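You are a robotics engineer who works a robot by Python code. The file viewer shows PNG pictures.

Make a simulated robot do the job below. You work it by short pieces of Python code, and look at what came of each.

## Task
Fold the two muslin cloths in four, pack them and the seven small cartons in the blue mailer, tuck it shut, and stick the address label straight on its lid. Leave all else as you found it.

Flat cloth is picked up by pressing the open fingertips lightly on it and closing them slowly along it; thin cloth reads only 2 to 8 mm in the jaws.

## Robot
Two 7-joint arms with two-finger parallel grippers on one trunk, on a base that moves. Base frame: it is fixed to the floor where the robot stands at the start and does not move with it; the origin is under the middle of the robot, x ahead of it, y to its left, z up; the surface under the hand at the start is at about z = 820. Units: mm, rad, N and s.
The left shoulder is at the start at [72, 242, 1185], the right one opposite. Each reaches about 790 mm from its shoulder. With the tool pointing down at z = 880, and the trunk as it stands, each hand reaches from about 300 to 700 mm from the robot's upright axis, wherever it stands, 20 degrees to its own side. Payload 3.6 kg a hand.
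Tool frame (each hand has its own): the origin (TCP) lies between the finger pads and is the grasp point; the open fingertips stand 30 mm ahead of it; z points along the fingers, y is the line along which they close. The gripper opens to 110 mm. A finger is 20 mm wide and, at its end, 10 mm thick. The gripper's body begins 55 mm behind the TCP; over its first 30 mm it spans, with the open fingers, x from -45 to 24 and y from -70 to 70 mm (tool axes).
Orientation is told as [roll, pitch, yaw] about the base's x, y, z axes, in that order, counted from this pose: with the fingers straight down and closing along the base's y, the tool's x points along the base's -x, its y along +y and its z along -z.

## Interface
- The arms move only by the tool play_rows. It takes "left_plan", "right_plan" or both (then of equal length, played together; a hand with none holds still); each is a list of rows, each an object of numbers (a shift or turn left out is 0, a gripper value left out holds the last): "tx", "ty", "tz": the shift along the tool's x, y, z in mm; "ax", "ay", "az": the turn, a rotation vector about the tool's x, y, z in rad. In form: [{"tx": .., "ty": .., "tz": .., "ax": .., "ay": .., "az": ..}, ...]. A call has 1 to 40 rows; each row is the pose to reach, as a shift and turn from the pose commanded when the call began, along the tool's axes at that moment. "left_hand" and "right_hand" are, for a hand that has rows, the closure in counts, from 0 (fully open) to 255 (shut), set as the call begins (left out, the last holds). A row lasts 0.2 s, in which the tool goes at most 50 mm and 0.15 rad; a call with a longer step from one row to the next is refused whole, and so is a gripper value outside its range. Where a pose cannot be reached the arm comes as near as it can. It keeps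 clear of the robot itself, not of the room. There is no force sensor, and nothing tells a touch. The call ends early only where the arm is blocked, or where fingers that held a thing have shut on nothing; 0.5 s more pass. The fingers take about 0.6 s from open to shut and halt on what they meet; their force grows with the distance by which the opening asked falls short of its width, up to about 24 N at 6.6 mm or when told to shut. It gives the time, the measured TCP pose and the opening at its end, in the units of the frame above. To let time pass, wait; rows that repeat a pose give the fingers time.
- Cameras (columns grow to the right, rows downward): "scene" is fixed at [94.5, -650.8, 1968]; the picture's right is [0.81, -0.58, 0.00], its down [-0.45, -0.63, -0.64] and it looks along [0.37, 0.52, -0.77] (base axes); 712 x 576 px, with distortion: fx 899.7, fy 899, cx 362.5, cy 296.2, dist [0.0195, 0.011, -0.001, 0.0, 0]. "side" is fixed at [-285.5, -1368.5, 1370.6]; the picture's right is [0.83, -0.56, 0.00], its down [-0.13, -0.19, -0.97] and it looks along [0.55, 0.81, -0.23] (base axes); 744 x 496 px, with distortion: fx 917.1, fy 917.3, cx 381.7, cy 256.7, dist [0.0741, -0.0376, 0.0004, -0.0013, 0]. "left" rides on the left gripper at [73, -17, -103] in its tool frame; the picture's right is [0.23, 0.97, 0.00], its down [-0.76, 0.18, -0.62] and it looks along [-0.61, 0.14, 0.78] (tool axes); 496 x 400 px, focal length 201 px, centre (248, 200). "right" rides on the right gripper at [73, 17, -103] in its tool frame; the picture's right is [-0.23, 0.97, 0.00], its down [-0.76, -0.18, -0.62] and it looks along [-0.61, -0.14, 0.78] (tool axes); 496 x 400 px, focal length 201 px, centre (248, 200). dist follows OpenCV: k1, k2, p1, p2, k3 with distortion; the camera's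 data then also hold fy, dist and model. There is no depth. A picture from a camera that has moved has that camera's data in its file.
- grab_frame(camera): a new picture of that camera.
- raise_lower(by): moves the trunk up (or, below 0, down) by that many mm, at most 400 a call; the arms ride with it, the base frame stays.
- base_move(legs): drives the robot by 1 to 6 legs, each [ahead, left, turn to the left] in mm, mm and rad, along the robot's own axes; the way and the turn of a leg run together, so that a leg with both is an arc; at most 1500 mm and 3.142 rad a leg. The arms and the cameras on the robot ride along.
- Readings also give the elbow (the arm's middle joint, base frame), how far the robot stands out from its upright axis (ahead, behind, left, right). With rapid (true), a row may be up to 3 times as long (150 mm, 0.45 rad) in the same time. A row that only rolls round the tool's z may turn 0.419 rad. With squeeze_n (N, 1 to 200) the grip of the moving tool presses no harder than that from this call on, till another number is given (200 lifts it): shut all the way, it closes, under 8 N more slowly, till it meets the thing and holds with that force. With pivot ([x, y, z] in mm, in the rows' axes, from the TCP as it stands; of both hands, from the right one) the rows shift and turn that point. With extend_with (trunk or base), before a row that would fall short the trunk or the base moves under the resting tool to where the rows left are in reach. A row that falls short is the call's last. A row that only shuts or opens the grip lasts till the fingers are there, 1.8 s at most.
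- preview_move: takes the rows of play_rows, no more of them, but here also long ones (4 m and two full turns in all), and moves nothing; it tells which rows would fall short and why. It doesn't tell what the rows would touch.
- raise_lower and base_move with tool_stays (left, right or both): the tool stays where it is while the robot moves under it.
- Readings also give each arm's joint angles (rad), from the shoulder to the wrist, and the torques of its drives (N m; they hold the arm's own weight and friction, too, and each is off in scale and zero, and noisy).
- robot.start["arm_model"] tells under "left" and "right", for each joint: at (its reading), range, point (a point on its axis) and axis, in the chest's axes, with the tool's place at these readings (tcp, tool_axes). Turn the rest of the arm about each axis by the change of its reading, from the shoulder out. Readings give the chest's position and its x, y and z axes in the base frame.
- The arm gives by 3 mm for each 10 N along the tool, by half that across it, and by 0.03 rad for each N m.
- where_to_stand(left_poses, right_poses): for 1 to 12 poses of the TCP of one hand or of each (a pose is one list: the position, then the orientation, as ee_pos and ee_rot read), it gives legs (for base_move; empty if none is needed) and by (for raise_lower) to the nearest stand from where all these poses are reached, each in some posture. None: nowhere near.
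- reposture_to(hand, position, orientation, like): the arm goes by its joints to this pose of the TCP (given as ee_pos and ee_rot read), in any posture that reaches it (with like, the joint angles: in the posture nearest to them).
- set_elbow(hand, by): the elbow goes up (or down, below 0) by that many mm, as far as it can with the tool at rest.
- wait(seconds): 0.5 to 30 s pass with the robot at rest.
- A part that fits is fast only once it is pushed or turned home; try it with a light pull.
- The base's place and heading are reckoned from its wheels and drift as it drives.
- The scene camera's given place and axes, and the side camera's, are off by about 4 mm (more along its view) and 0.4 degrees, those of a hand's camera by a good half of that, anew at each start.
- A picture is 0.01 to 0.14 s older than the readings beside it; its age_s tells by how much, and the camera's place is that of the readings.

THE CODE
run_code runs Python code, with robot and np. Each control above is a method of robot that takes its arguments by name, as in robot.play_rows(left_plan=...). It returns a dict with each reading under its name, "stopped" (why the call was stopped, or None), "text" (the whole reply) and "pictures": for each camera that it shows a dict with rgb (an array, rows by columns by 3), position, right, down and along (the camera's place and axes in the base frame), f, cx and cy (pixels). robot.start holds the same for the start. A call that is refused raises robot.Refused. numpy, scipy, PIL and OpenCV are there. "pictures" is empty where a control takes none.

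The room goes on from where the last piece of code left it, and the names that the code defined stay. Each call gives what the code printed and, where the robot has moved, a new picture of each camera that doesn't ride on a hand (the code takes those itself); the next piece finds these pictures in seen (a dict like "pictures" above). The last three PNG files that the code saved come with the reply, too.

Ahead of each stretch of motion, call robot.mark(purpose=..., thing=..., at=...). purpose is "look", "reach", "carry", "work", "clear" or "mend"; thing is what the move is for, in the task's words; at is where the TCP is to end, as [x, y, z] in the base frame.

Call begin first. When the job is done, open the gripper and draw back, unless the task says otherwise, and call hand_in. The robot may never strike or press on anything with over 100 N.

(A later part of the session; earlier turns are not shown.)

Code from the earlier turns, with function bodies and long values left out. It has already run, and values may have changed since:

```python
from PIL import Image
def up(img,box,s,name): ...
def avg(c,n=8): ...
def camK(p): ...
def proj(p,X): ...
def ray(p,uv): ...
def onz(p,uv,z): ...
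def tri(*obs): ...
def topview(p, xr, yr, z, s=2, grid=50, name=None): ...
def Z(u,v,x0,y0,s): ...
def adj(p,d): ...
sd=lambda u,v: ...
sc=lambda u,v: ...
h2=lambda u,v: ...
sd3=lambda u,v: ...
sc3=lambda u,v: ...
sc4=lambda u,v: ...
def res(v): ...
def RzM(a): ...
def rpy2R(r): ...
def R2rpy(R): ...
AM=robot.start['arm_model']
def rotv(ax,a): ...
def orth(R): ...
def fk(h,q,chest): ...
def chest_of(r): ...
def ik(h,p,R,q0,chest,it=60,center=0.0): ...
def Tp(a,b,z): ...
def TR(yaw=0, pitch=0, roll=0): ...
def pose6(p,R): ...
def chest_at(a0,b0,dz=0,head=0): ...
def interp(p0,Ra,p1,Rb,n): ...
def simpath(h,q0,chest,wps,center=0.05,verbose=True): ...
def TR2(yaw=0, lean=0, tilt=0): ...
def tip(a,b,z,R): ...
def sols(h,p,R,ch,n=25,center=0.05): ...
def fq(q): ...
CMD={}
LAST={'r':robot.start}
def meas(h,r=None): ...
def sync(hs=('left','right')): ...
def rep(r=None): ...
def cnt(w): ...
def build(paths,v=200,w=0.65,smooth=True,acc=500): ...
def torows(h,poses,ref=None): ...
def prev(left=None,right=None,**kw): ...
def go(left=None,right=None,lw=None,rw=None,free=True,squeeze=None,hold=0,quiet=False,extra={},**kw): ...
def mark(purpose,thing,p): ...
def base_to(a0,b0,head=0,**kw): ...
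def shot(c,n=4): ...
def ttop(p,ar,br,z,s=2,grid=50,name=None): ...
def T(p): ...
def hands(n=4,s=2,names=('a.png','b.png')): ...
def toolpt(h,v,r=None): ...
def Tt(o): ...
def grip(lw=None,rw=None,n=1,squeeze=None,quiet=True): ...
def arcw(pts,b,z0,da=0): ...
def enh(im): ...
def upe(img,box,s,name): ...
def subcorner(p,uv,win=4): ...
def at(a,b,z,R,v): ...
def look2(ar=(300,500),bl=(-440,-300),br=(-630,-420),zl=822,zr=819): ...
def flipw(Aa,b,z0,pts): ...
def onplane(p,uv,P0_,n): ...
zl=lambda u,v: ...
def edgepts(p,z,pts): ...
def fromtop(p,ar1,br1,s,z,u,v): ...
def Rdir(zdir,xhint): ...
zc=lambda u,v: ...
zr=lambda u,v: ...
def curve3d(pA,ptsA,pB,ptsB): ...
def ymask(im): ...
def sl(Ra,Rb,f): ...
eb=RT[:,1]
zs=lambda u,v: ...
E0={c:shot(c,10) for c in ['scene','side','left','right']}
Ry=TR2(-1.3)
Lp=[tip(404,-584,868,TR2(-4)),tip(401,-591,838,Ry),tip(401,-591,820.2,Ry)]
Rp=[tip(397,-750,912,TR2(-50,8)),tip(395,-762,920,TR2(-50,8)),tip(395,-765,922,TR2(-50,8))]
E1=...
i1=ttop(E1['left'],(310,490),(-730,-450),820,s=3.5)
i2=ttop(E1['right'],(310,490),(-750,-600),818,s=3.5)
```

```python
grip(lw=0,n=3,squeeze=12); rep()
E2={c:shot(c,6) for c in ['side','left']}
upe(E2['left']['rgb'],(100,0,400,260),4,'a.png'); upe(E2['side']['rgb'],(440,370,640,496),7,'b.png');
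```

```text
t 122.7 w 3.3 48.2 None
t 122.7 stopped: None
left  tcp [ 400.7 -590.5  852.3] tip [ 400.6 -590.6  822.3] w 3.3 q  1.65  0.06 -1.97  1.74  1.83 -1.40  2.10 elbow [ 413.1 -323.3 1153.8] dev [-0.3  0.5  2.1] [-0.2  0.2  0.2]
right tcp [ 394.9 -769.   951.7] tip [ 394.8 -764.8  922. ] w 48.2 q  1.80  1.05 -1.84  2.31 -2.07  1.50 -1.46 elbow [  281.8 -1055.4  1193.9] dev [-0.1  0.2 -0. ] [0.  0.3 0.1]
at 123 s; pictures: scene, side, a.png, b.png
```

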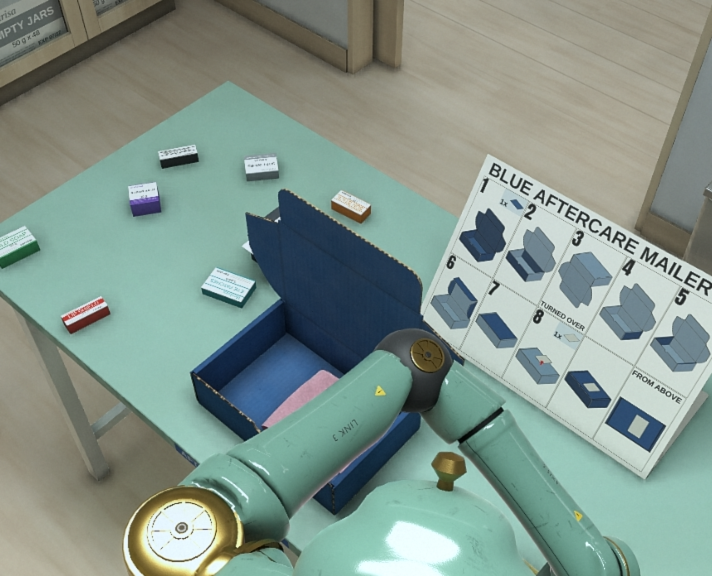

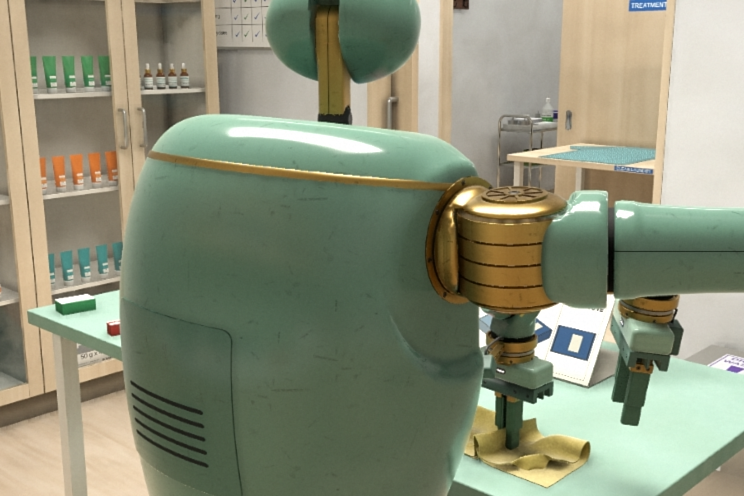

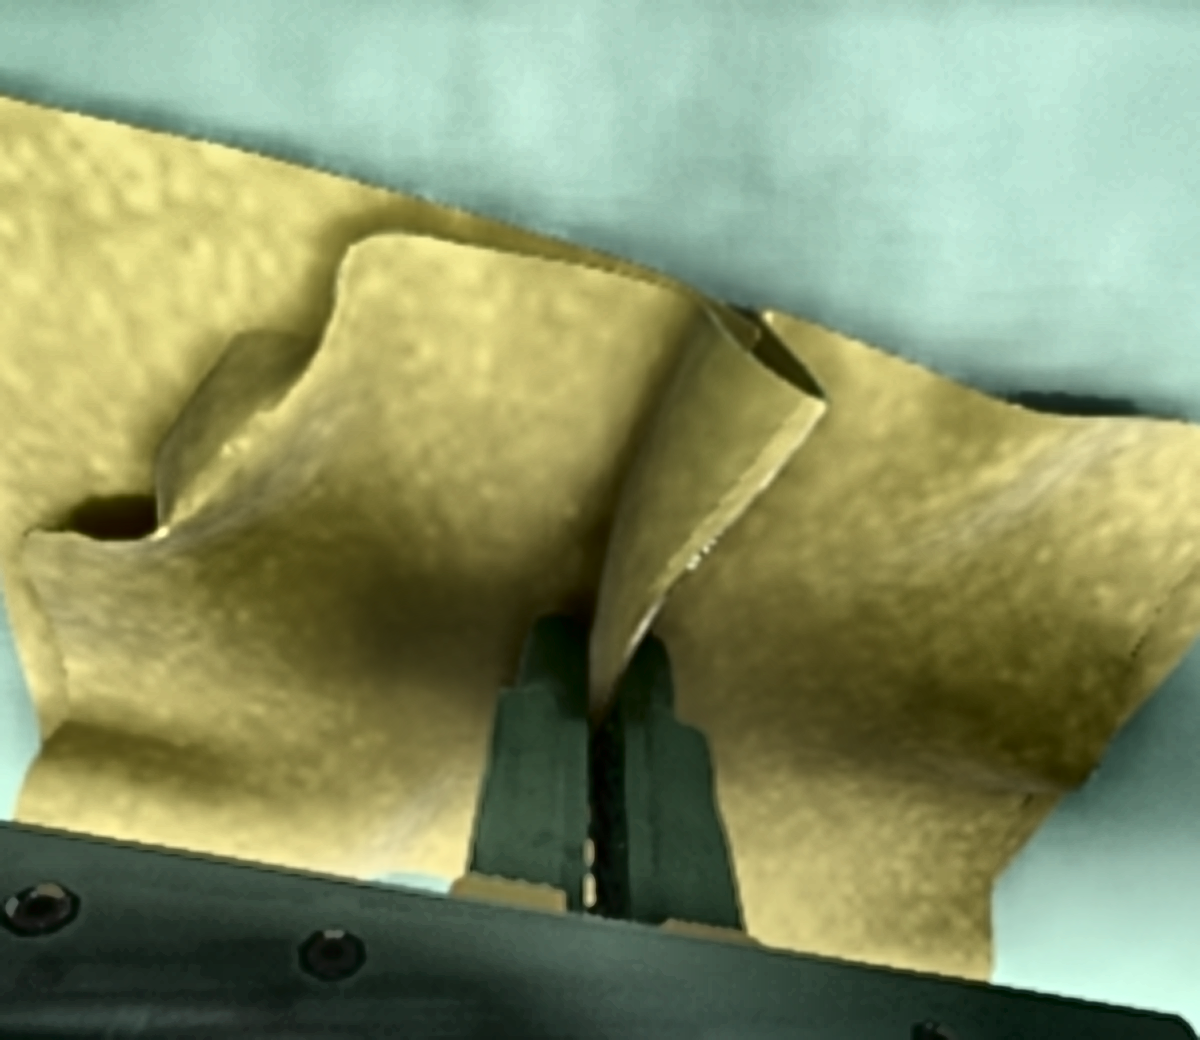

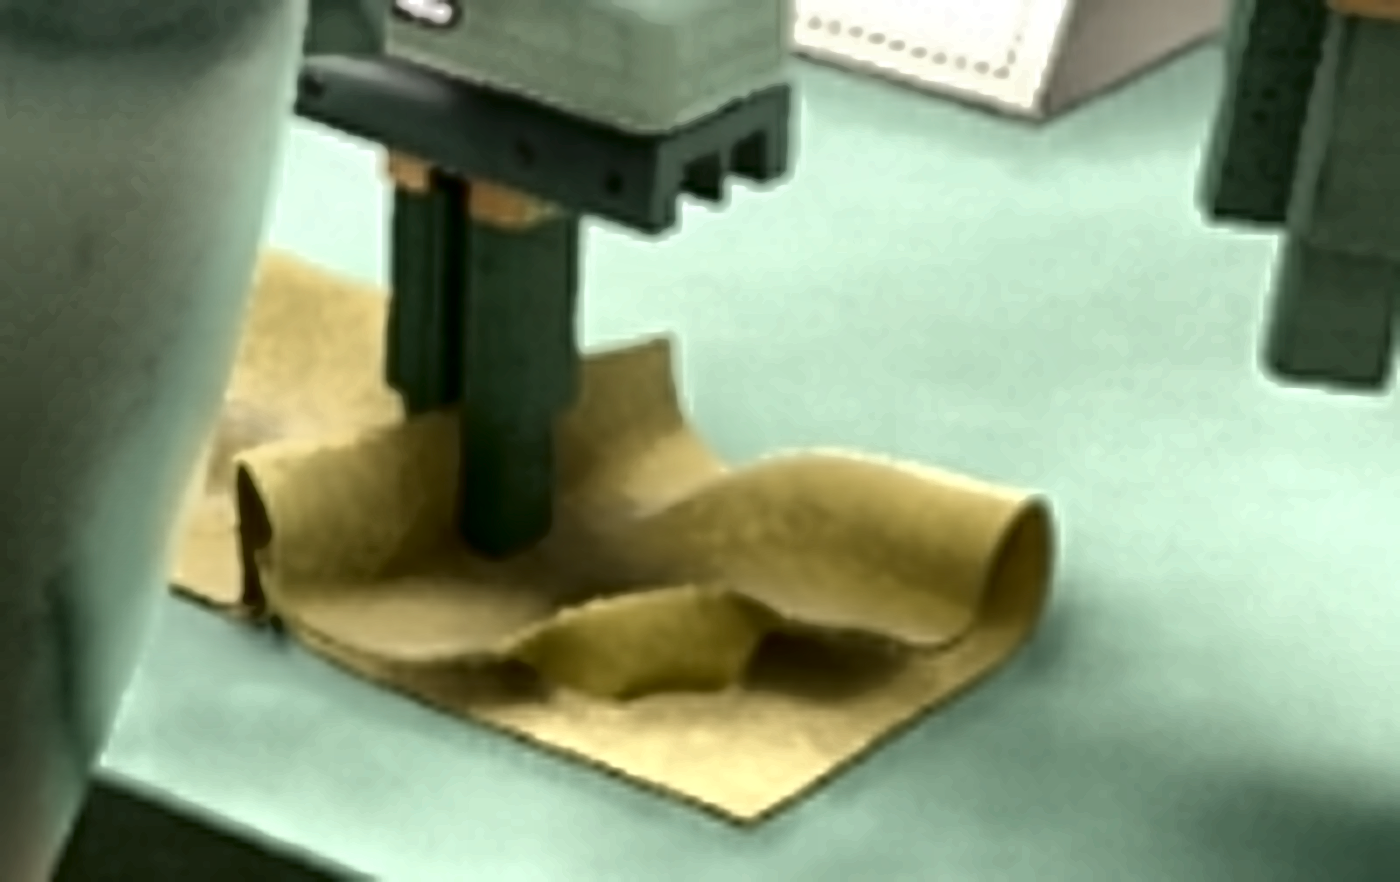

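```python
Lp=[tip(401,-591,860,Ry),tip(402,-588,930,Ry),tip(403,-582,975,TR2(-1))]
if prev(left=Lp,v=[70,110,110]):
    mark('work','yellow muslin cloth',Lp[-1][0])
    go(left=Lp,v=[70,110,110],free=False)
    E3={c:shot(c,6) for c in ['side','left','right']}
    i1=upe(E3['left']['rgb'],(100,0,400,260),3.2,'a.png'); i2=upe(E3['right']['rgb'],(140,0,400,260),3.2,'a.png')
    Image.fromarray(np.hstack([i1,i2])).save('a.png')
    upe(E3['side']['rgb'],(440,300,640,496),6,'b.png')
```

```text
rows 9 | every row is in reach
t 125.0 stopped: None
left  tcp [ 403.6 -581.6 1005.3] tip [ 403.5 -581.5  975.3] w 3.3 q  1.99  0.14 -1.80  1.87  2.24 -1.57  2.12 elbow [ 406.  -299.9 1262. ] dev [0.6 0.4 0.3] [ 0.1  0.3 -0.2]
right tcp [ 395.2 -769.   951.6] tip [ 395.1 -764.9  921.9] w 48.2 q  1.80  1.05 -1.84  2.31 -2.06  1.51 -1.46 elbow [  281.6 -1056.3  1192.9] dev [ 0.2  0.2 -0.1] [-0.   0.3  0.1]
at 126 s; pictures: scene, side, a.png, b.png
```

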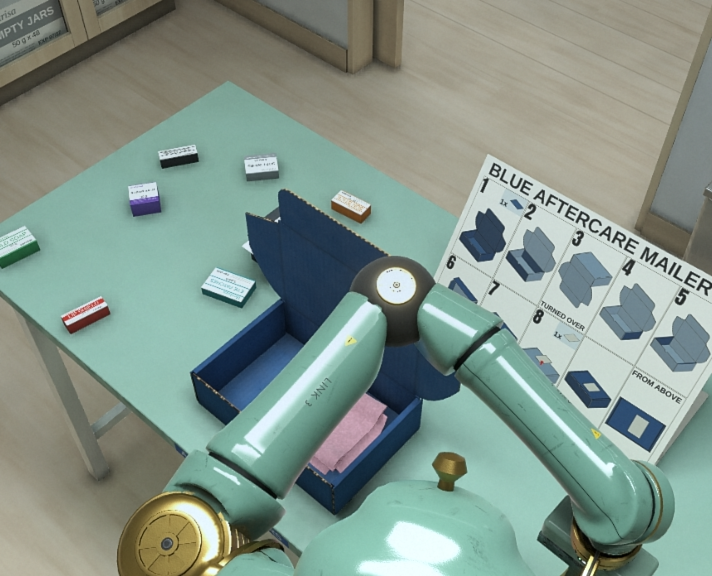

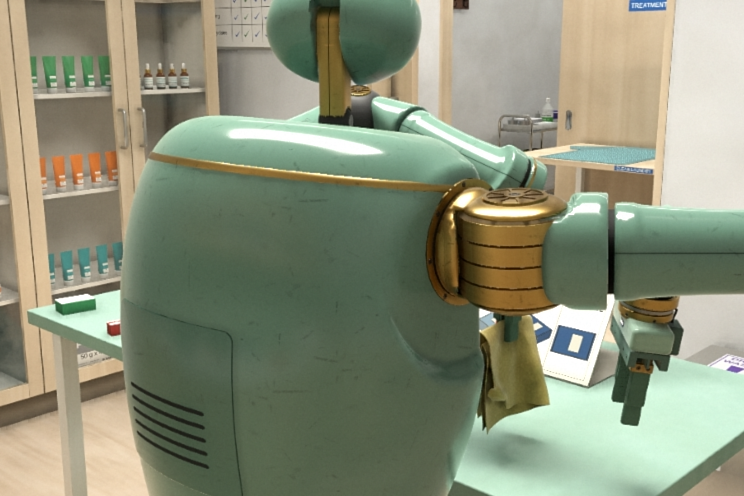

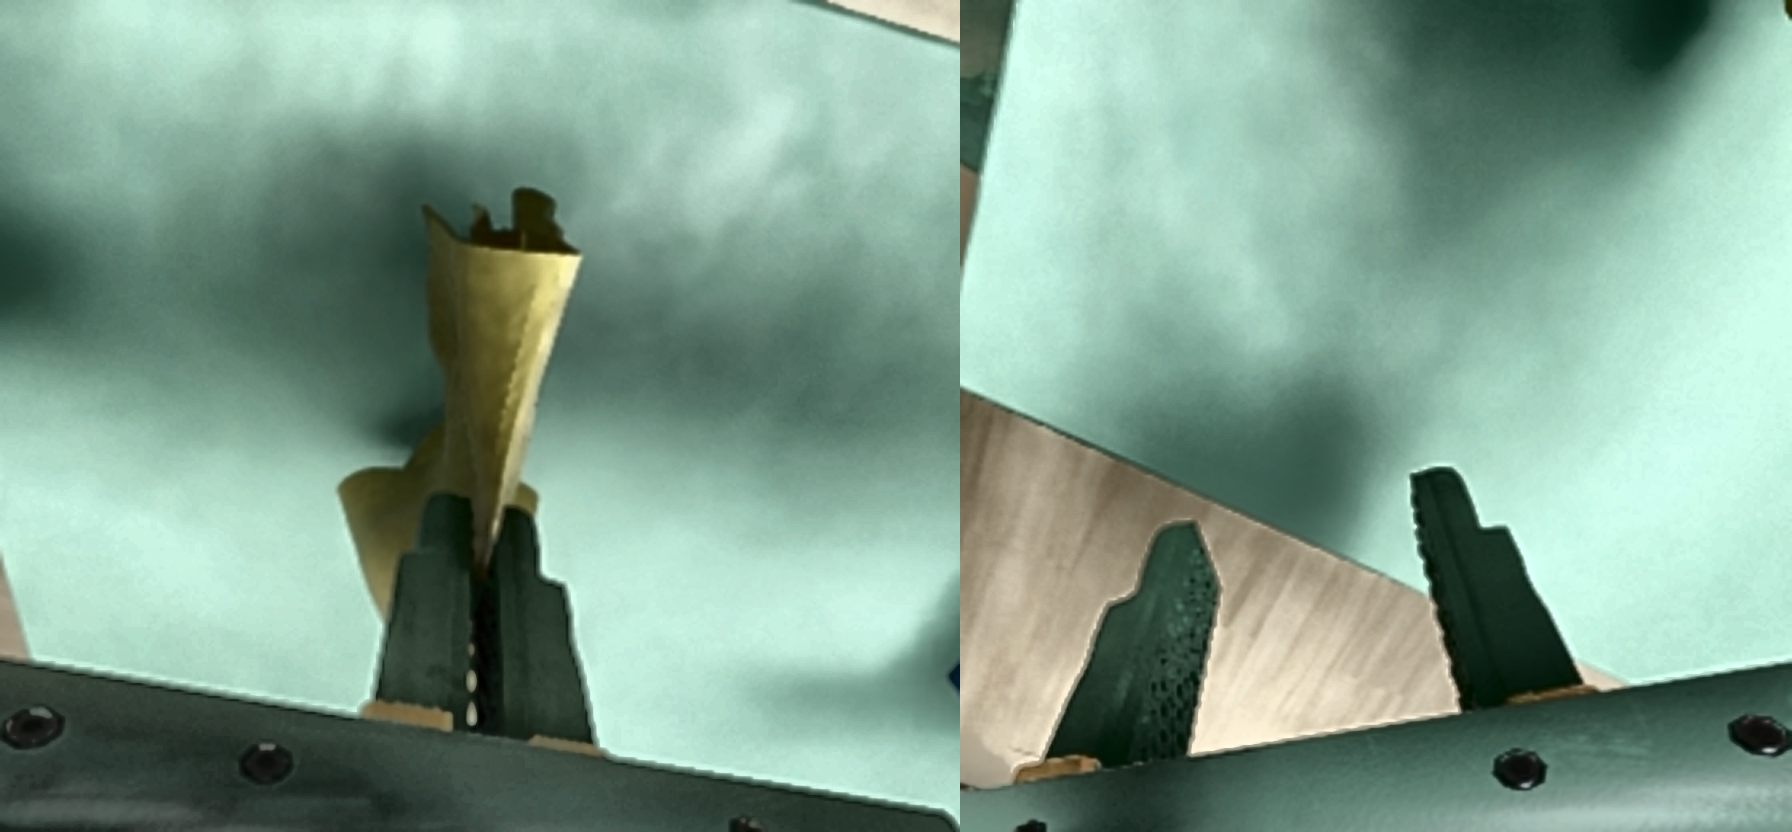

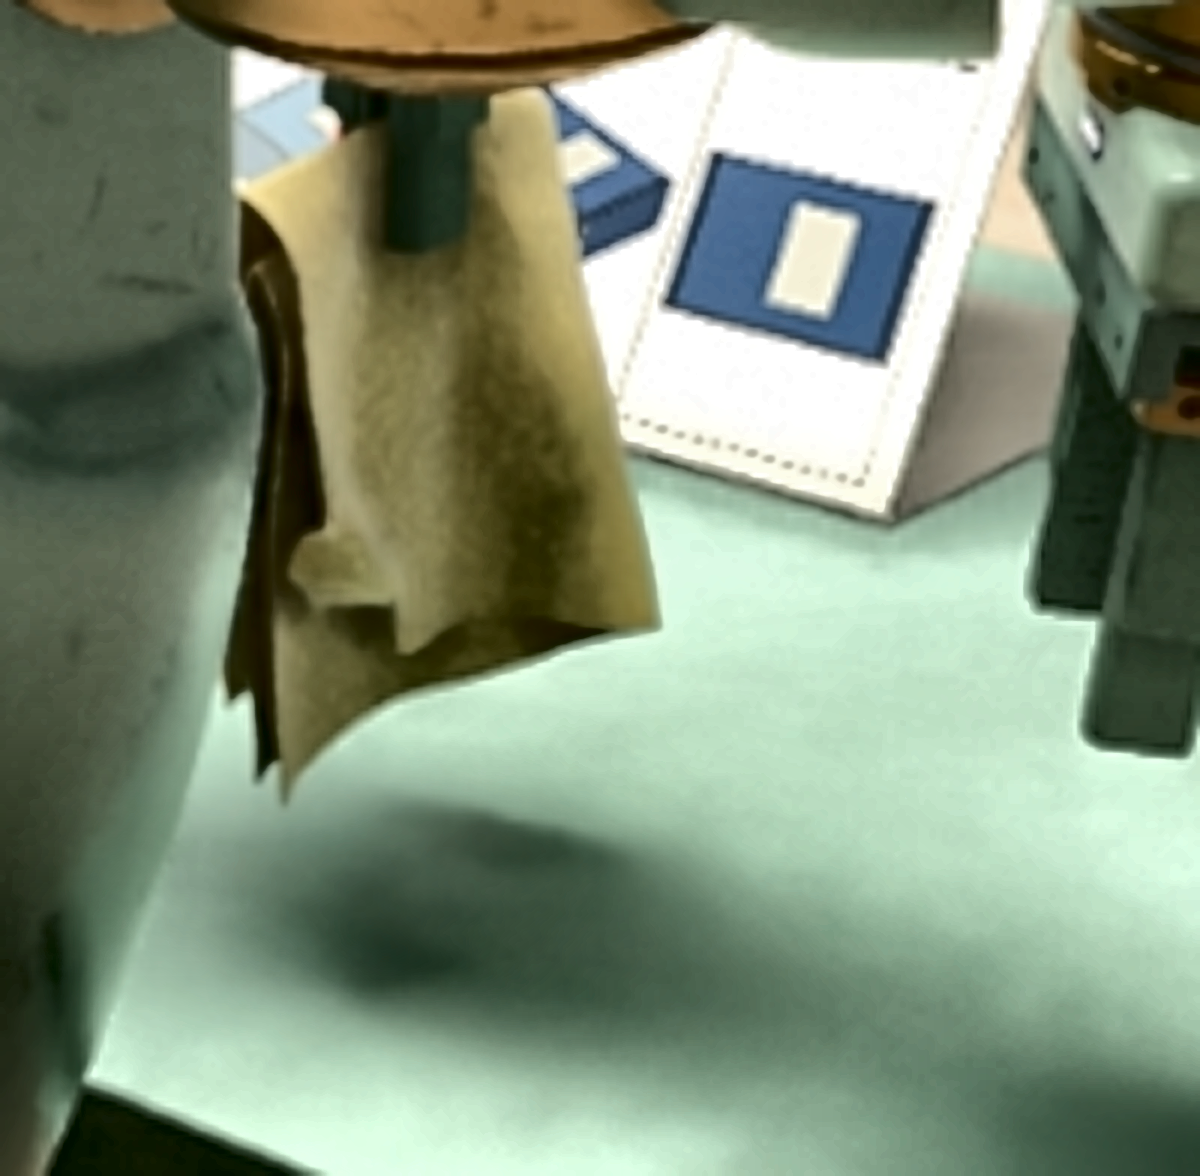

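```python
S3=shot('side',24); L3=shot('left',16)
upe(S3['rgb'],(470,360,560,440),14,'a.png')
upe(L3['rgb'],(200,40,300,180),9,'b.png');
```

```text
at 126 s; pictures: a.png, b.png
```

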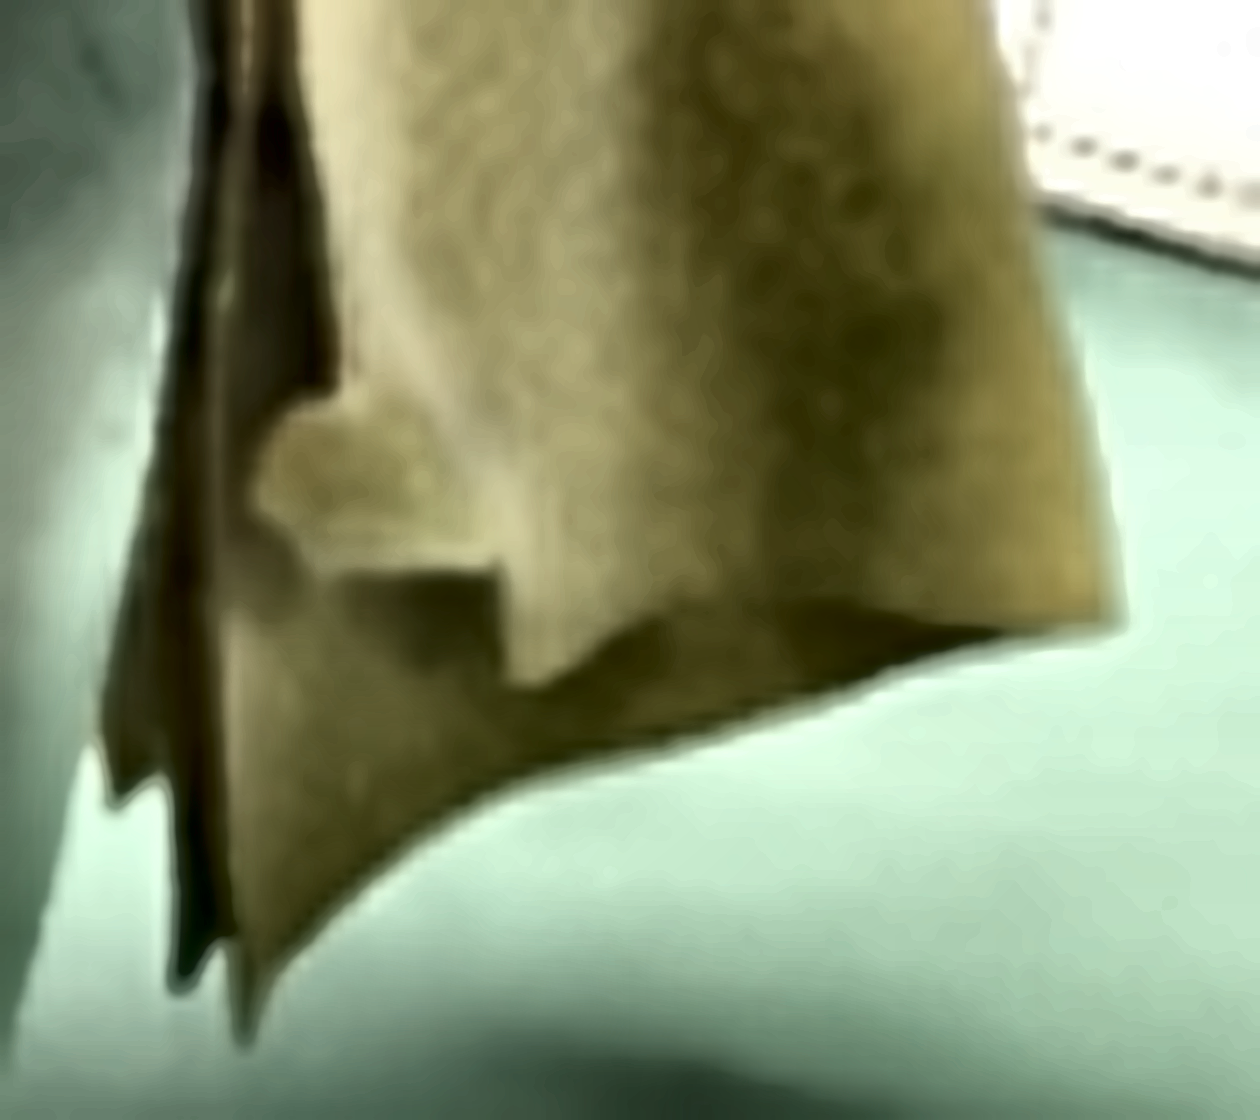

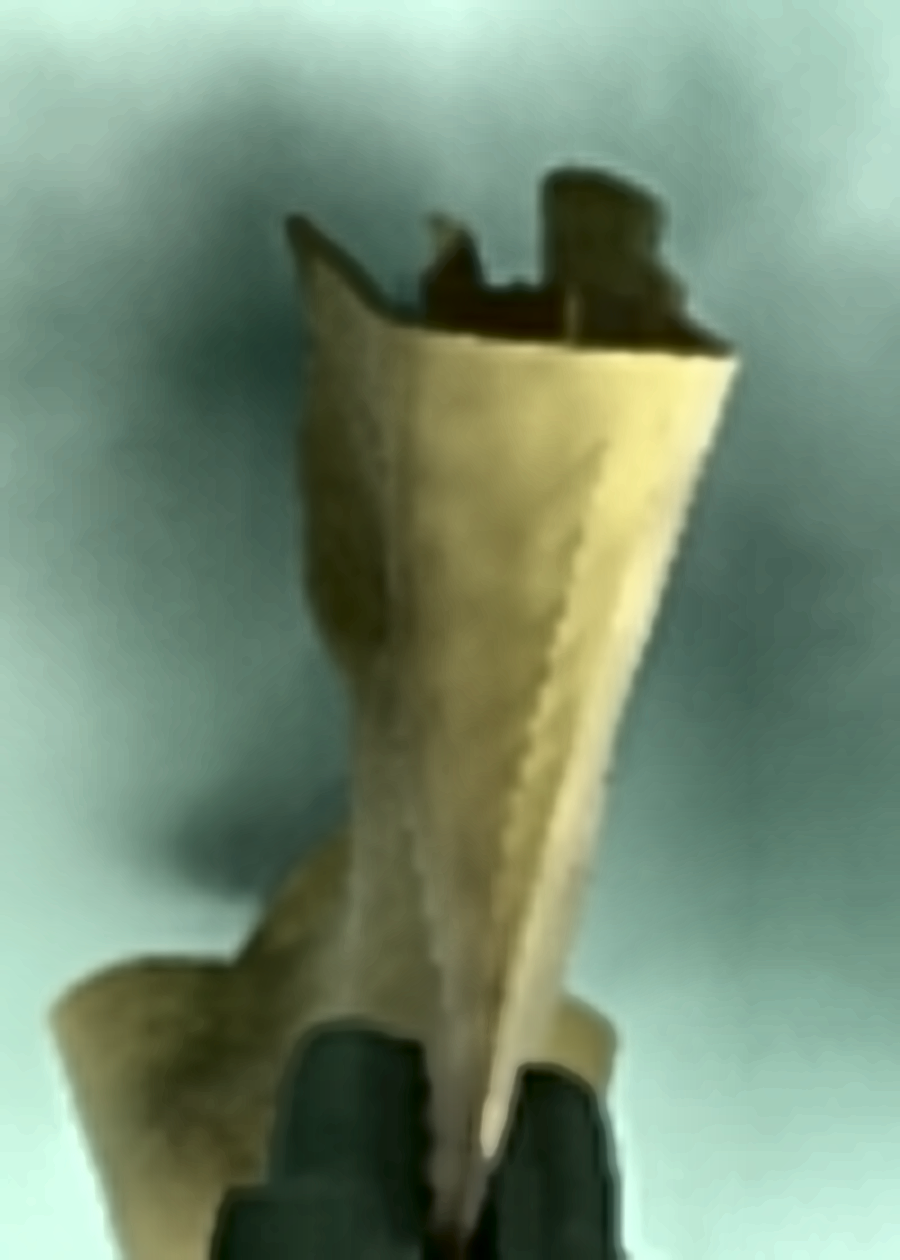

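```python
C3=shot('scene',16)
upe(C3['rgb'],(280,380,420,500),9,'a.png')
ttop(C3,(340,540),(-280,-60),828,s=5,name='b.png')
zs=lambda u,v: Z(u,v,470,360,14); zl=lambda u,v: Z(u,v,200,40,9)
for nm,s,l in [('outer near edge at kink',(345,385),(293,217)),('crease corner R',(1120,622),(52,1015)),('inner R corner',(245,1045),(440,217)),('inner L corner',(180,990),(570,175)),('outer L corner',(115,805),(650,205))]:
    print(nm,Tt(tri((S3,zs(*s)),(L3,zl(*l)))))
print(Tt(tri((S3,Z(243,190,440,300,6)),(L3,zl(737,357)))))
```

```text
outer near edge at kink (array([ 345.2, -606.1,  927. ]), array([0.5, 0.5]))
crease corner R (array([ 446.4, -626.8,  878.2]), array([1.6, 1.6]))
inner R corner (array([ 348.3, -593.2,  855.8]), array([1.3, 1.3]))
inner L corner (array([ 343.6, -583.5,  860.5]), array([5.7, 5.7]))
outer L corner (array([ 343.4, -575.7,  877.4]), array([5.5, 5.5]))
(array([ 341.5, -581.2,  999.4]), array([2.7, 2.7]))
at 126 s; pictures: a.png, b.png
```

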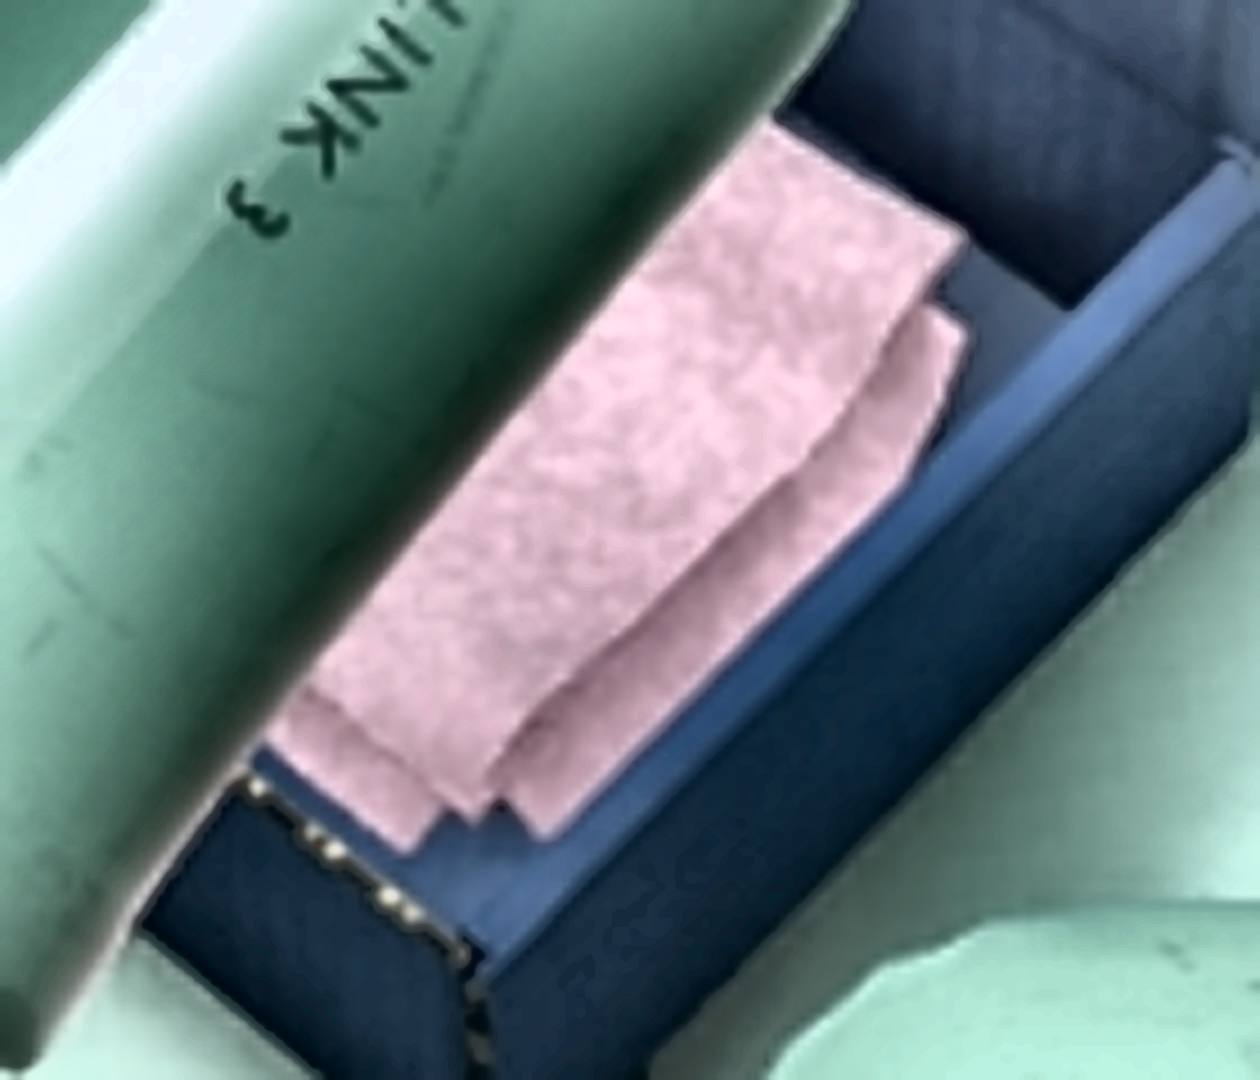

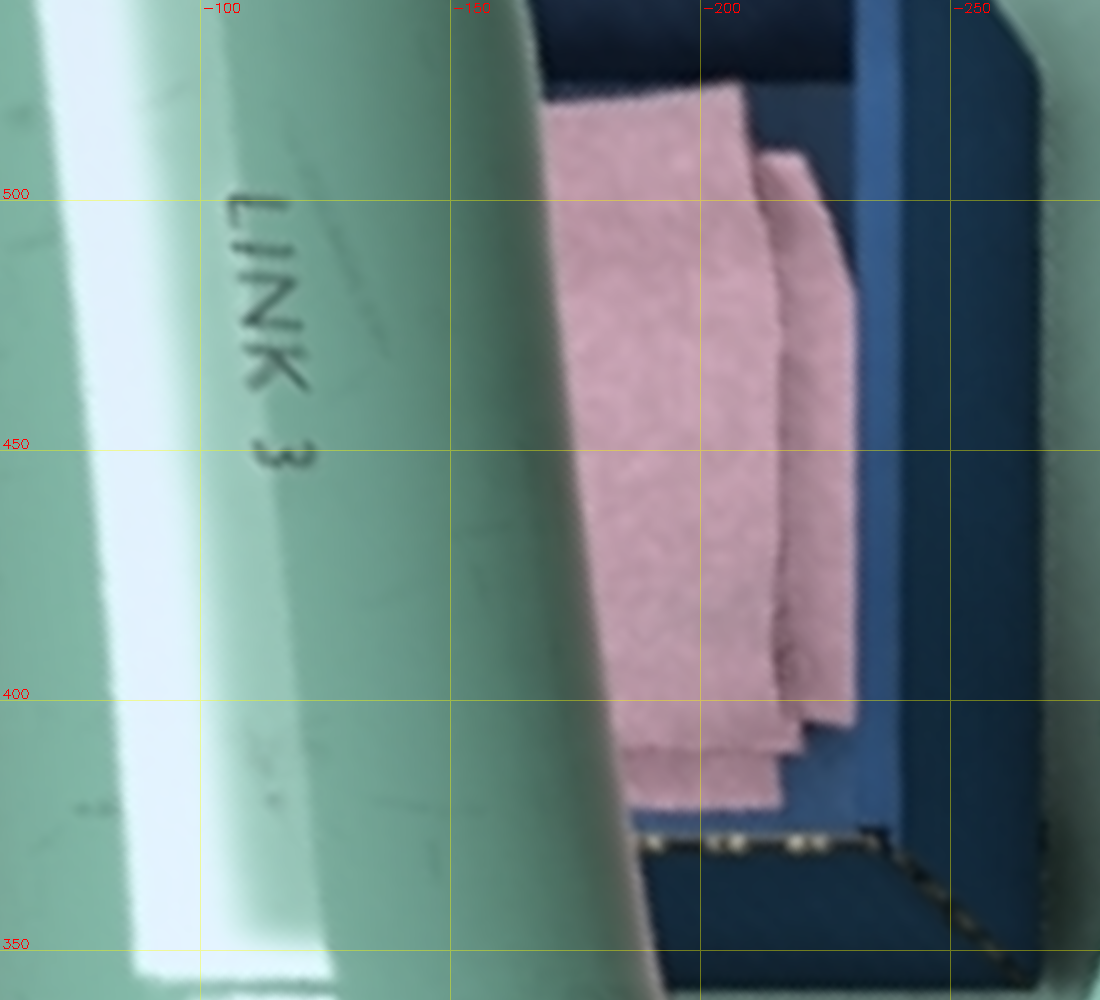

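```python
am=robot.start['arm_model']
for h in ['left','right']:
    print(h,[np.round(j['range'],2).tolist() for j in am[h]['joints']] if 'joints' in am[h] else am[h].keys())
for nm,uv in [('K2',(500,560)),('low',(520,685)),('foot',(265,490)),('foot2',(310,565))]:
    for b in [-592,-607]:
        print(nm,b,T(onplane(S3,zs(*uv),Tp(0,b,0),eb)))
```

```text
left dict_keys(['at', 'range', 'point', 'axis', 'slides', 'tcp', 'tool_axes'])
right dict_keys(['at', 'range', 'point', 'axis', 'slides', 'tcp', 'tool_axes'])
K2 -592 [ 392.4 -592.   891.7]
K2 -607 [ 370.8 -607.   902.3]
low -592 [ 396.4 -592.   877.4]
low -607 [ 374.7 -607.   888.3]
foot -592 [ 353.3 -592.   910.4]
foot -607 [ 332.5 -607.   920.6]
foot2 -592 [ 360.9 -592.   900.5]
foot2 -607 [ 339.9 -607.   910.9]
at 126 s; pictures: none, as the robot has not moved
```

```python
for l in [(305,600),(330,660),(350,690)]:
    print(l,Tt(tri((S3,zs(520,685)),(L3,zl(*l)))),Tt(tri((S3,zs(500,560)),(L3,zl(*l)))))
print(np.round(AM['right']['range'],2).tolist()); print(np.round(AM['left']['range'],2).tolist())
r=LAST['r']; ch=chest_of(r)
def clothframe(a,b,z,psi):
    Rz=RzM(np.radians(psi)); o=np.array([a,b,z],float)
    # map present cloth coords (fingers at 403.5,-581.5,975, yaw -1) to the new place
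    return lambda x: o+RzM(np.radians(psi+1))@(np.array(x,float)-[403.5,-581.5,975])
for (a,b,z,psi) in [(520,-600,990,0),(500,-590,990,25),(470,-580,990,45),(500,-560,990,40)]:
    F=clothframe(a,b,z,psi); print('---',a,b,z,psi)
    simpath('left',r['left_joint angles'],ch,[tip(a,b,z,TR2(psi))])
    for dn in [25]:
        zd=RzM(np.radians(psi))@[np.cos(np.radians(dn)),0,-np.sin(np.radians(dn))]
        R=Rdir(zd,[0,0,-1])
        simpath('right',r['right_joint angles'],ch,[tip(*F([315,-612,955]),R),tip(*F([380,-612,925]),R),tip(*F([350,-612,860]),R)])
```

```text
(305, 600) (array([ 384.6, -600.3,  883.4]), array([0.1, 0.1])) (array([ 381.1, -600.1,  897.3]), array([0.2, 0.2]))
(330, 660) (array([ 391.2, -596.1,  880.3]), array([0.4, 0.4])) (array([ 387.3, -596.1,  894.4]), array([0.5, 0.5]))
(350, 690) (array([ 394.8, -593.3,  878.3]), array([0.1, 0.1])) (array([ 390.7, -593.5,  892.7]), array([0.2, 0.2]))
[[-1.15, 2.97], [-0.4, 2.57], [-2.57, 2.57], [0.03, 2.51], [-2.86, 2.86], [-2.86, 2.86], [-3.0, 3.0]]
[[-1.15, 2.97], [-0.4, 2.57], [-2.57, 2.57], [0.03, 2.51], [-2.86, 2.86], [-2.86, 2.86], [-3.0, 3.0]]
--- 520 -600 990 0
left [ 520. -600. 1020.] q  1.81  0.04 -1.62  1.35  2.27 -1.88  1.90 err 0.0 margin 0.45 elbow [ 414.3 -330.6 1214.1] wrist [ 520.  -600.1 1210. ]
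right [ 404.9 -632.   982.7] q  2.39 -0.38 -2.48  2.49 -2.84  1.87 -0.54 err 66.1 margin 0.02 elbow [ 337.9 -666.3 1344.6] wrist [ 246.6 -632.4 1072. ]
right [ 469.8 -630.9  952.7] q  2.32 -0.38 -2.55  2.31 -2.84  1.64 -0.51 err 73.2 margin 0.02 elbow [ 350.  -667.7 1326.5] wrist [ 288.6 -610.  1049.6]
right [ 439.9 -631.4  887.7] q  2.07 -0.38 -2.55  2.23 -2.84  1.83 -0.51 err 91.5 margin 0.02 elbow [ 377.3 -667.7 1260.8] wrist [ 265.3 -597.3 1003.3]
--- 500 -590 990 25
left [ 500. -590. 1020.] q  1.91  0.09 -1.74  1.48  2.31 -1.73  2.32 err 0.0 margin 0.49 elbow [ 411.  -316.3 1240.9] wrist [ 500.  -590.1 1210. ]
right [ 409.2 -667.7  982.7] q  2.57 -0.38 -2.55  2.49 -2.84  1.82  0.17 err 298.4 margin 0.02 elbow [ 308.3 -667.8 1382.2] wrist [ 273.8 -643.9 1095.8]
right [ 467.6 -639.2  952.7] q  2.44 -0.38 -2.55  2.49 -2.84  1.61 -0.14 err 279.4 margin 0.02 elbow [ 331.9 -667.8 1354.2] wrist [ 260.8 -643.9 1074.6]
right [ 440.6 -652.4  887.7] q  2.20 -0.38 -2.55  2.45 -2.84  1.77 -0.14 err 240.7 margin 0.02 elbow [ 365.4 -667.7 1295.2] wrist [ 238.9 -636.1 1036.8]
--- 470 -580 990 45
left [ 470. -580. 1020.] q  2.05  0.11 -1.88  1.64  2.35 -1.54  2.66 err 0.0 margin 0.34 elbow [ 401.2 -307.8 1280.2] wrist [ 470.  -580.1 1210. ]
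right [ 411.2 -684.1  982.7] q  0.43  1.11 -0.80  2.49 -2.84  0.84 -2.66 err 180.6 margin 0.02 elbow [  166.9 -1069.   1039.1] wrist [ 307.7 -816.2 1047.2]
right [ 456.4 -637.3  952.7] q  0.41  0.75 -0.74  2.38 -2.84  0.98 -2.98 err 58.3 margin 0.02 elbow [ 187.3 -996.3  956.7] wrist [ 334.1 -759.3 1034.8]
right [ 435.5 -658.9  887.7] q  0.17  0.78 -0.69  2.29 -2.84  0.71 -2.98 err 58.6 margin 0.02 elbow [  131.5 -1004.7   950.5] wrist [ 313.7 -780.6  969.4]
--- 500 -560 990 40
left [ 500. -560. 1020.] q  1.98  0.17 -1.83  1.56  2.33 -1.64  2.52 err 0.0 margin 0.48 elbow [ 406.  -290.9 1260. ] wrist [ 500.  -560.1 1210. ]
right [ 432.4 -658.6  982.7] q  2.57 -0.38 -2.55  2.49 -2.84  1.88  0.40 err 384.2 margin 0.02 elbow [ 307.8 -667.8 1382.8] wrist [ 274.  -643.9 1096.3]
right [ 481.4 -615.9  952.7] q  2.47 -0.38 -2.55  2.49 -2.84  1.62  0.02 err 387.0 margin 0.02 elbow [ 326.3 -667.8 1361.6] wrist [ 264.4 -643.9 1079.8]
right [ 458.8 -635.6  887.7] q  2.25 -0.38 -2.55  2.48 -2.84  1.75  0.00 err 327.4 margin 0.02 elbow [ 359.5 -667.7 1308.3] wrist [ 240.9 -640.7 1045.6]
at 126 s; pictures: none, as the robot has not moved
```

```python
import io,contextlib
def simq(h,q0,chest,wps,center=0.05):
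    q=np.array(q0); p,R,_,_=fk(h,q,chest); R=orth(R); rg=np.array(AM[h]['range']); worst=0; mm=9
    for (p1,R1) in wps:
        for pp,RR in interp(p,R,p1,R1,8):
            q,ep,er,pts=ik(h,pp,RR,q,chest,it=18,center=center); worst=max(worst,ep+er*200); mm=min(mm,np.min(np.minimum(q-rg[:,0],rg[:,1]-q)))
        p,R=p1,R1
    return q,worst,mm,pts
for (a,b,z,psi) in [(500,-500,1000,30),(500,-500,1000,45),(480,-480,1000,60),(460,-450,1000,70),(540,-520,1000,45),(540,-540,1000,20)]:
    F=clothframe(a,b,z,psi)
    q,w,m,pts=simq('left',r['left_joint angles'],ch,[tip(a,b,z,TR2(psi))]); print('---',a,b,z,psi,'left',fq(q),round(w,1),round(m,2))
    for dn,side in [(20,-1),(35,-1),(10,1),(25,1)]:
        zd=RzM(np.radians(psi))@[np.cos(np.radians(dn)),0,-np.sin(np.radians(dn))]
        R=Rdir(zd,[0,0,side])
        q,w,m,pts=simq('right',r['right_joint angles'],ch,[tip(*F([315,-612,955]),R),tip(*F([380,-612,925]),R),tip(*F([350,-612,870]),R)])
        print('   ',dn,side,fq(q),round(w,1),round(m,2),'elbow',T(pts[3]))
```

```text
--- 500 -500 1000 30 left  2.01  0.35 -1.82  1.70  2.33 -1.67  2.32 0.0 0.54
    20 -1  2.21 -0.38 -2.55  2.32 -2.84  1.81 -0.29 317.9 0.02 elbow [ 363.8 -667.7 1299. ]
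    35 -1  2.31 -0.38 -2.55  2.32 -2.84  1.36 -0.44 159.8 0.02 elbow [ 351.5 -667.7 1323.9]
    10 1  2.10 -0.38 -2.55  2.26 -2.84  2.07  2.85 436.1 0.02 elbow [ 375.4 -667.7 1267.5]
    25 1  2.26 -0.38 -2.55  2.34 -2.84  1.67  2.82 262.8 0.02 elbow [ 358.3 -667.7 1310.9]
--- 500 -500 1000 45 left  2.06  0.34 -1.89  1.70  2.34 -1.60  2.54 0.0 0.47
    20 -1  2.27 -0.38 -2.55  2.40 -2.84  1.83 -0.02 426.2 0.02 elbow [ 357.1 -667.7 1313.2]
    35 -1  1.28  0.68 -1.70  2.25 -2.84  1.08 -2.26 139.7 0.02 elbow [ 338.2 -972.8 1072.1]
    10 1 -0.05  0.09 -0.36  2.09 -2.59  0.73 -0.89 17.7 0.02 elbow [  67.8 -816.6  874.5]
    25 1  0.21  0.34 -0.62  2.21 -2.84  1.05 -0.27 131.5 0.02 elbow [ 146.9 -888.7  888.2]
--- 480 -480 1000 60 left  2.16  0.39 -2.00  1.83  2.35 -1.48  2.77 0.0 0.23
    20 -1  0.75  0.71 -1.21  2.07 -2.84  0.47 -2.85 70.6 0.02 elbow [ 255.2 -982.8  981.9]
    35 -1  1.26  0.70 -1.64  2.11 -2.84  0.72 -2.57 2.5 0.02 elbow [ 333.8 -977.2 1070. ]
    10 1  0.32  0.52 -0.75  1.99 -2.22  0.45 -0.65 0.0 0.21 elbow [ 172.1 -937.1  912.5]
    25 1  0.56  0.60 -0.93  2.09 -2.67  0.77 -0.16 0.0 0.12 elbow [ 228.2 -956.2  944.7]
--- 460 -450 1000 70 left  2.25  0.47 -2.08  1.96  2.34 -1.40  2.91 0.0 0.09
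    20 -1  1.07  0.68 -1.54  1.98 -2.73  0.27 -2.71 15.7 0.02 elbow [ 310.9 -973.7 1028.6]
    35 -1  1.47  0.60 -1.85  2.03 -2.68  0.49 -2.54 0.0 0.07 elbow [ 366.  -952.  1109.5]
    10 1  0.71  0.64 -1.20  1.90 -1.80  0.19 -0.69 0.0 0.24 elbow [ 255.3 -964.1  966.5]
    25 1  0.81  0.62 -1.18  2.00 -2.41  0.62 -0.20 0.0 0.24 elbow [ 278.  -958.7  980. ]
--- 540 -520 1000 45 left  1.99  0.24 -1.84  1.47  2.37 -1.68  2.46 0.0 0.5
    20 -1  0.43  0.57 -0.81  2.07 -2.84  0.71 -2.98 185.8 0.02 elbow [ 199.5 -949.2  927.6]
    35 -1  1.02  0.71 -1.34  2.11 -2.84  0.97 -2.63 56.6 0.02 elbow [ 302.4 -980.7 1025.6]
    10 1  0.10  0.22 -0.39  2.00 -2.50  0.66 -0.77 5.6 0.02 elbow [ 115.4 -855.5  877.3]
    25 1  0.32  0.39 -0.59  2.09 -2.84  0.98 -0.28 53.0 0.02 elbow [ 177.2 -903.1  899.1]
--- 540 -540 1000 20 left  1.91  0.20 -1.74  1.42  2.33 -1.78  2.10 0.0 0.53
    20 -1  2.20 -0.38 -2.55  2.25 -2.84  1.71 -0.33 198.6 0.02 elbow [ 364.8 -667.7 1296.6]
    35 -1  2.30 -0.38 -2.55  2.26 -2.84  1.30 -0.44 118.3 0.02 elbow [ 353.6 -667.7 1320. ]
    10 1  2.10 -0.38 -2.55  2.19 -2.84  1.95  2.81 367.4 0.02 elbow [ 374.8 -667.7 1269.4]
    25 1  2.24 -0.38 -2.55  2.27 -2.84  1.57  2.79 230.6 0.02 elbow [ 360.3 -667.7 1306.8]
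at 126 s; pictures: none, as the robot has not moved
```

```python
for (a,b,z,psi) in [(550,-600,985,0),(540,-560,985,20),(520,-520,985,35),(500,-500,985,50),(480,-480,985,60)]:
    F=clothframe(a,b,z,psi)
    q,w,m,pts=simq('left',r['left_joint angles'],ch,[tip(a,b,z,TR2(psi))]); print('---',a,b,z,psi,'left',fq(q),round(w,1),round(m,2))
    for dn,side in [(42,-1),(50,-1)]:
        zd=RzM(np.radians(psi))@[np.cos(np.radians(dn)),0,-np.sin(np.radians(dn))]
        R=Rdir(zd,[0,0,side])
        wp=[tip(*F([318,-612,950]),R),tip(*F([375,-612,918]),R),tip(*F([345,-612,865]),R)]
        q,w,m,pts=simq('right',r['right_joint angles'],ch,wp)
        print('   ',dn,side,fq(q),round(w,1),round(m,2),'elbow',T(pts[3]))
        prev(left=[tip(a,b,z,TR2(psi))]*3,right=wp)
```

```text
--- 550 -600 985 0 left  1.80 -0.00 -1.64  1.19  2.27 -1.87  1.78 0.0 0.4
    42 -1  2.15 -0.18 -2.55  2.20 -2.84  1.39 -0.72 35.0 0.02 elbow [ 389.2 -725.7 1289.9]
rows 15 | right hand would fall short: row 14, 15 (row 14: joint 3, 5 at its end (1 is at the shoulder); short by 12.0 mm and 0.017 rad; another posture of the arm reaches the last pose; with extend_with the robot looks for a place from which the rows are in reach)
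    50 -1  2.03  0.12 -2.41  2.18 -2.84  1.40 -1.12 5.2 0.02 elbow [ 407.1 -815.5 1259.8]
rows 14 | every row is in reach
--- 540 -560 985 20 left  1.87  0.14 -1.73  1.37  2.30 -1.77  2.11 0.0 0.54
    42 -1  2.16 -0.10 -2.55  2.25 -2.84  1.24 -0.77 100.1 0.02 elbow [ 391.8 -750.2 1296.8]
rows 17 | right hand would fall short: row 11, 12, 13, 14, 15, 16, 17 (row 11: joint 4, 5 at its end (1 is at the shoulder); short by 4.0 mm and 0.035 rad; another posture of the arm reaches the last pose; with extend_with the robot looks for a place from which the rows are in reach)
    50 -1  2.04  0.20 -2.45  2.19 -2.84  1.14 -1.25 52.7 0.02 elbow [ 403.6 -842.8 1262.7]
rows 16 | right hand would fall short: row 15, 16 (row 15: joint 5 at its end (1 is at the shoulder); short by 15.0 mm and 0.0 rad; the last pose is in reach with the trunk moved by 50.0 mm; with extend_with the robot looks for a place from which the rows are in reach)
--- 520 -520 985 35 left  1.96  0.27 -1.83  1.57  2.31 -1.66  2.36 0.0 0.56
    42 -1  2.03  0.18 -2.52  2.26 -2.84  1.15 -1.19 179.3 0.02 elbow [ 405.4 -837.1 1258.8]
rows 18 | right hand would fall short: row 12, 13, 14, 15, 16, 17, 18 (row 12: joint 4, 5 at its end (1 is at the shoulder); short by 13.0 mm and 0.105 rad; another posture of the arm reaches the last pose; with extend_with the robot looks for a place from which the rows are in reach)
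    50 -1  1.78  0.44 -2.16  2.16 -2.84  1.10 -1.82 44.2 0.02 elbow [ 396.2 -910.  1188.4]
rows 18 | right hand would fall short: row 17, 18 (row 17: joint 5 at its end (1 is at the shoulder); short by 8.0 mm and 0.0 rad; the last pose is in reach with the trunk moved by 50.0 mm; with extend_with the robot looks for a place from which the rows are in reach)
--- 500 -500 985 50 left  2.05  0.33 -1.92  1.71  2.31 -1.55  2.61 0.0 0.39
    42 -1  1.25  0.68 -1.64  2.14 -2.84  0.98 -2.50 40.0 0.02 elbow [ 335.7 -972.3 1066.5]
rows 20 | right hand would fall short: row 19, 20 (row 19: joint 5 at its end (1 is at the shoulder); short by 21.0 mm and 0.0 rad; another posture of the arm reaches the last pose; with extend_with the robot looks for a place from which the rows are in reach)
    50 -1  1.63  0.56 -1.98  2.10 -2.78  0.92 -2.27 0.0 0.08 elbow [ 380.1 -941.6 1150.3]
rows 19 | every row is in reach
--- 480 -480 985 60 left  2.13  0.39 -2.00  1.83  2.30 -1.46  2.77 0.0 0.23
    42 -1  1.46  0.63 -1.86  2.08 -2.80  0.73 -2.45 0.0 0.06 elbow [ 360.2 -961.3 1108.9]
rows 21 | every row is in reach
    50 -1  1.69  0.52 -2.04  2.06 -2.63  0.74 -2.38 0.0 0.14 elbow [ 386.9 -930.5 1164.6]
rows 21 | every row is in reach
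at 126 s; pictures: scene, side
```

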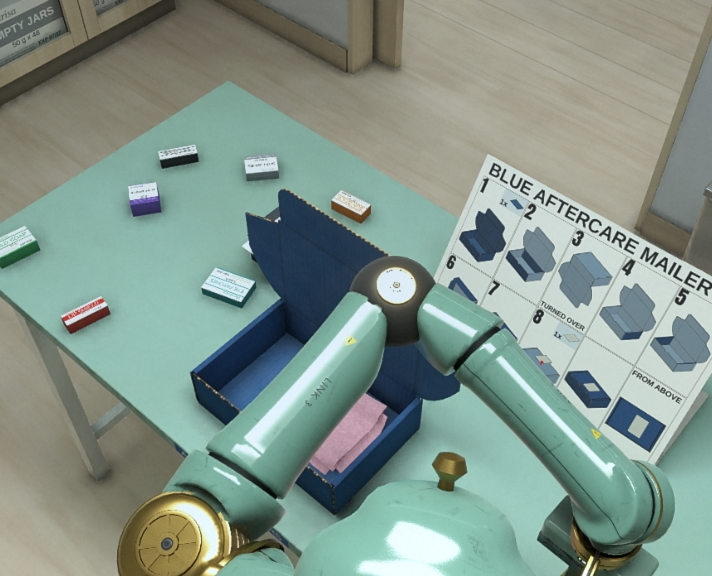

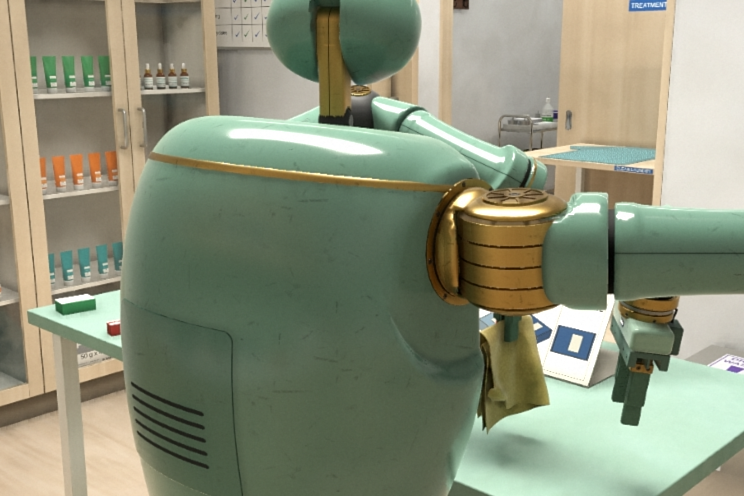

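```python
F=clothframe(550,-600,990,0)
dn=np.radians(48); Rs=Rdir([np.cos(dn),0,-np.sin(dn)],[0,0,-1])
pre=F([320,-614,948]); print(pre)
Lp=[tip(490,-590,985,TR2(0)),tip(545,-599,990,TR2(0)),tip(550,-600,990,TR2(0))]
Rp=[tip(420,-750,940,sl(CMD['right'][1],Rs,.5)),tip(448,-680,958,sl(CMD['right'][1],Rs,.92)),tip(*pre,Rs)]
ok=prev(left=Lp,right=Rp,v=[110,110,90])
ok2=prev(left=Lp+[Lp[-1],tip(565,-600,1040,TR2(0))],right=Rp+[tip(*F([372,-614,927]),Rs),tip(*F([355,-614,905]),Rs)])
if ok and ok2:
    mark('mend','yellow muslin cloth',Rp[-1][0])
    go(left=Lp,right=Rp,rw=24,v=[110,110,90],free=False)
    E4={c:shot(c,8) for c in ['side','left','right']}
    i1=upe(E4['left']['rgb'],(150,0,350,260),4,'a.png'); i2=upe(E4['right']['rgb'],(140,0,400,260),4,'a.png')
    Image.fromarray(np.hstack([i1,i2])).save('a.png')
    upe(E4['side']['rgb'],(480,280,680,476),6,'b.png')
```

```text
[ 467.1 -634.   963. ]
rows 12 | every row is in reach
rows 14 | every row is in reach
t 128.5 stopped: None
left  tcp [ 549.6 -599.2 1020. ] tip [ 549.5 -599.3  990. ] w 3.3 q  1.89 -0.01 -1.76  1.19  2.35 -1.75  1.70 elbow [ 409.8 -346.3 1234.9] dev [-0.4  0.8  0. ] [-0.3  0.1 -0.2]
right tcp [ 447.7 -634.   984.6] tip [ 467.7 -634.   962.3] w 24.2 q  2.03  0.33 -2.09  2.37 -2.86  1.75 -1.48 elbow [ 395.6 -874.3 1267.1] dev [ 0.7  0.  -0.7] [-0.2  0.   0.1]
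at 129 s; pictures: scene, side, a.png, b.png
```

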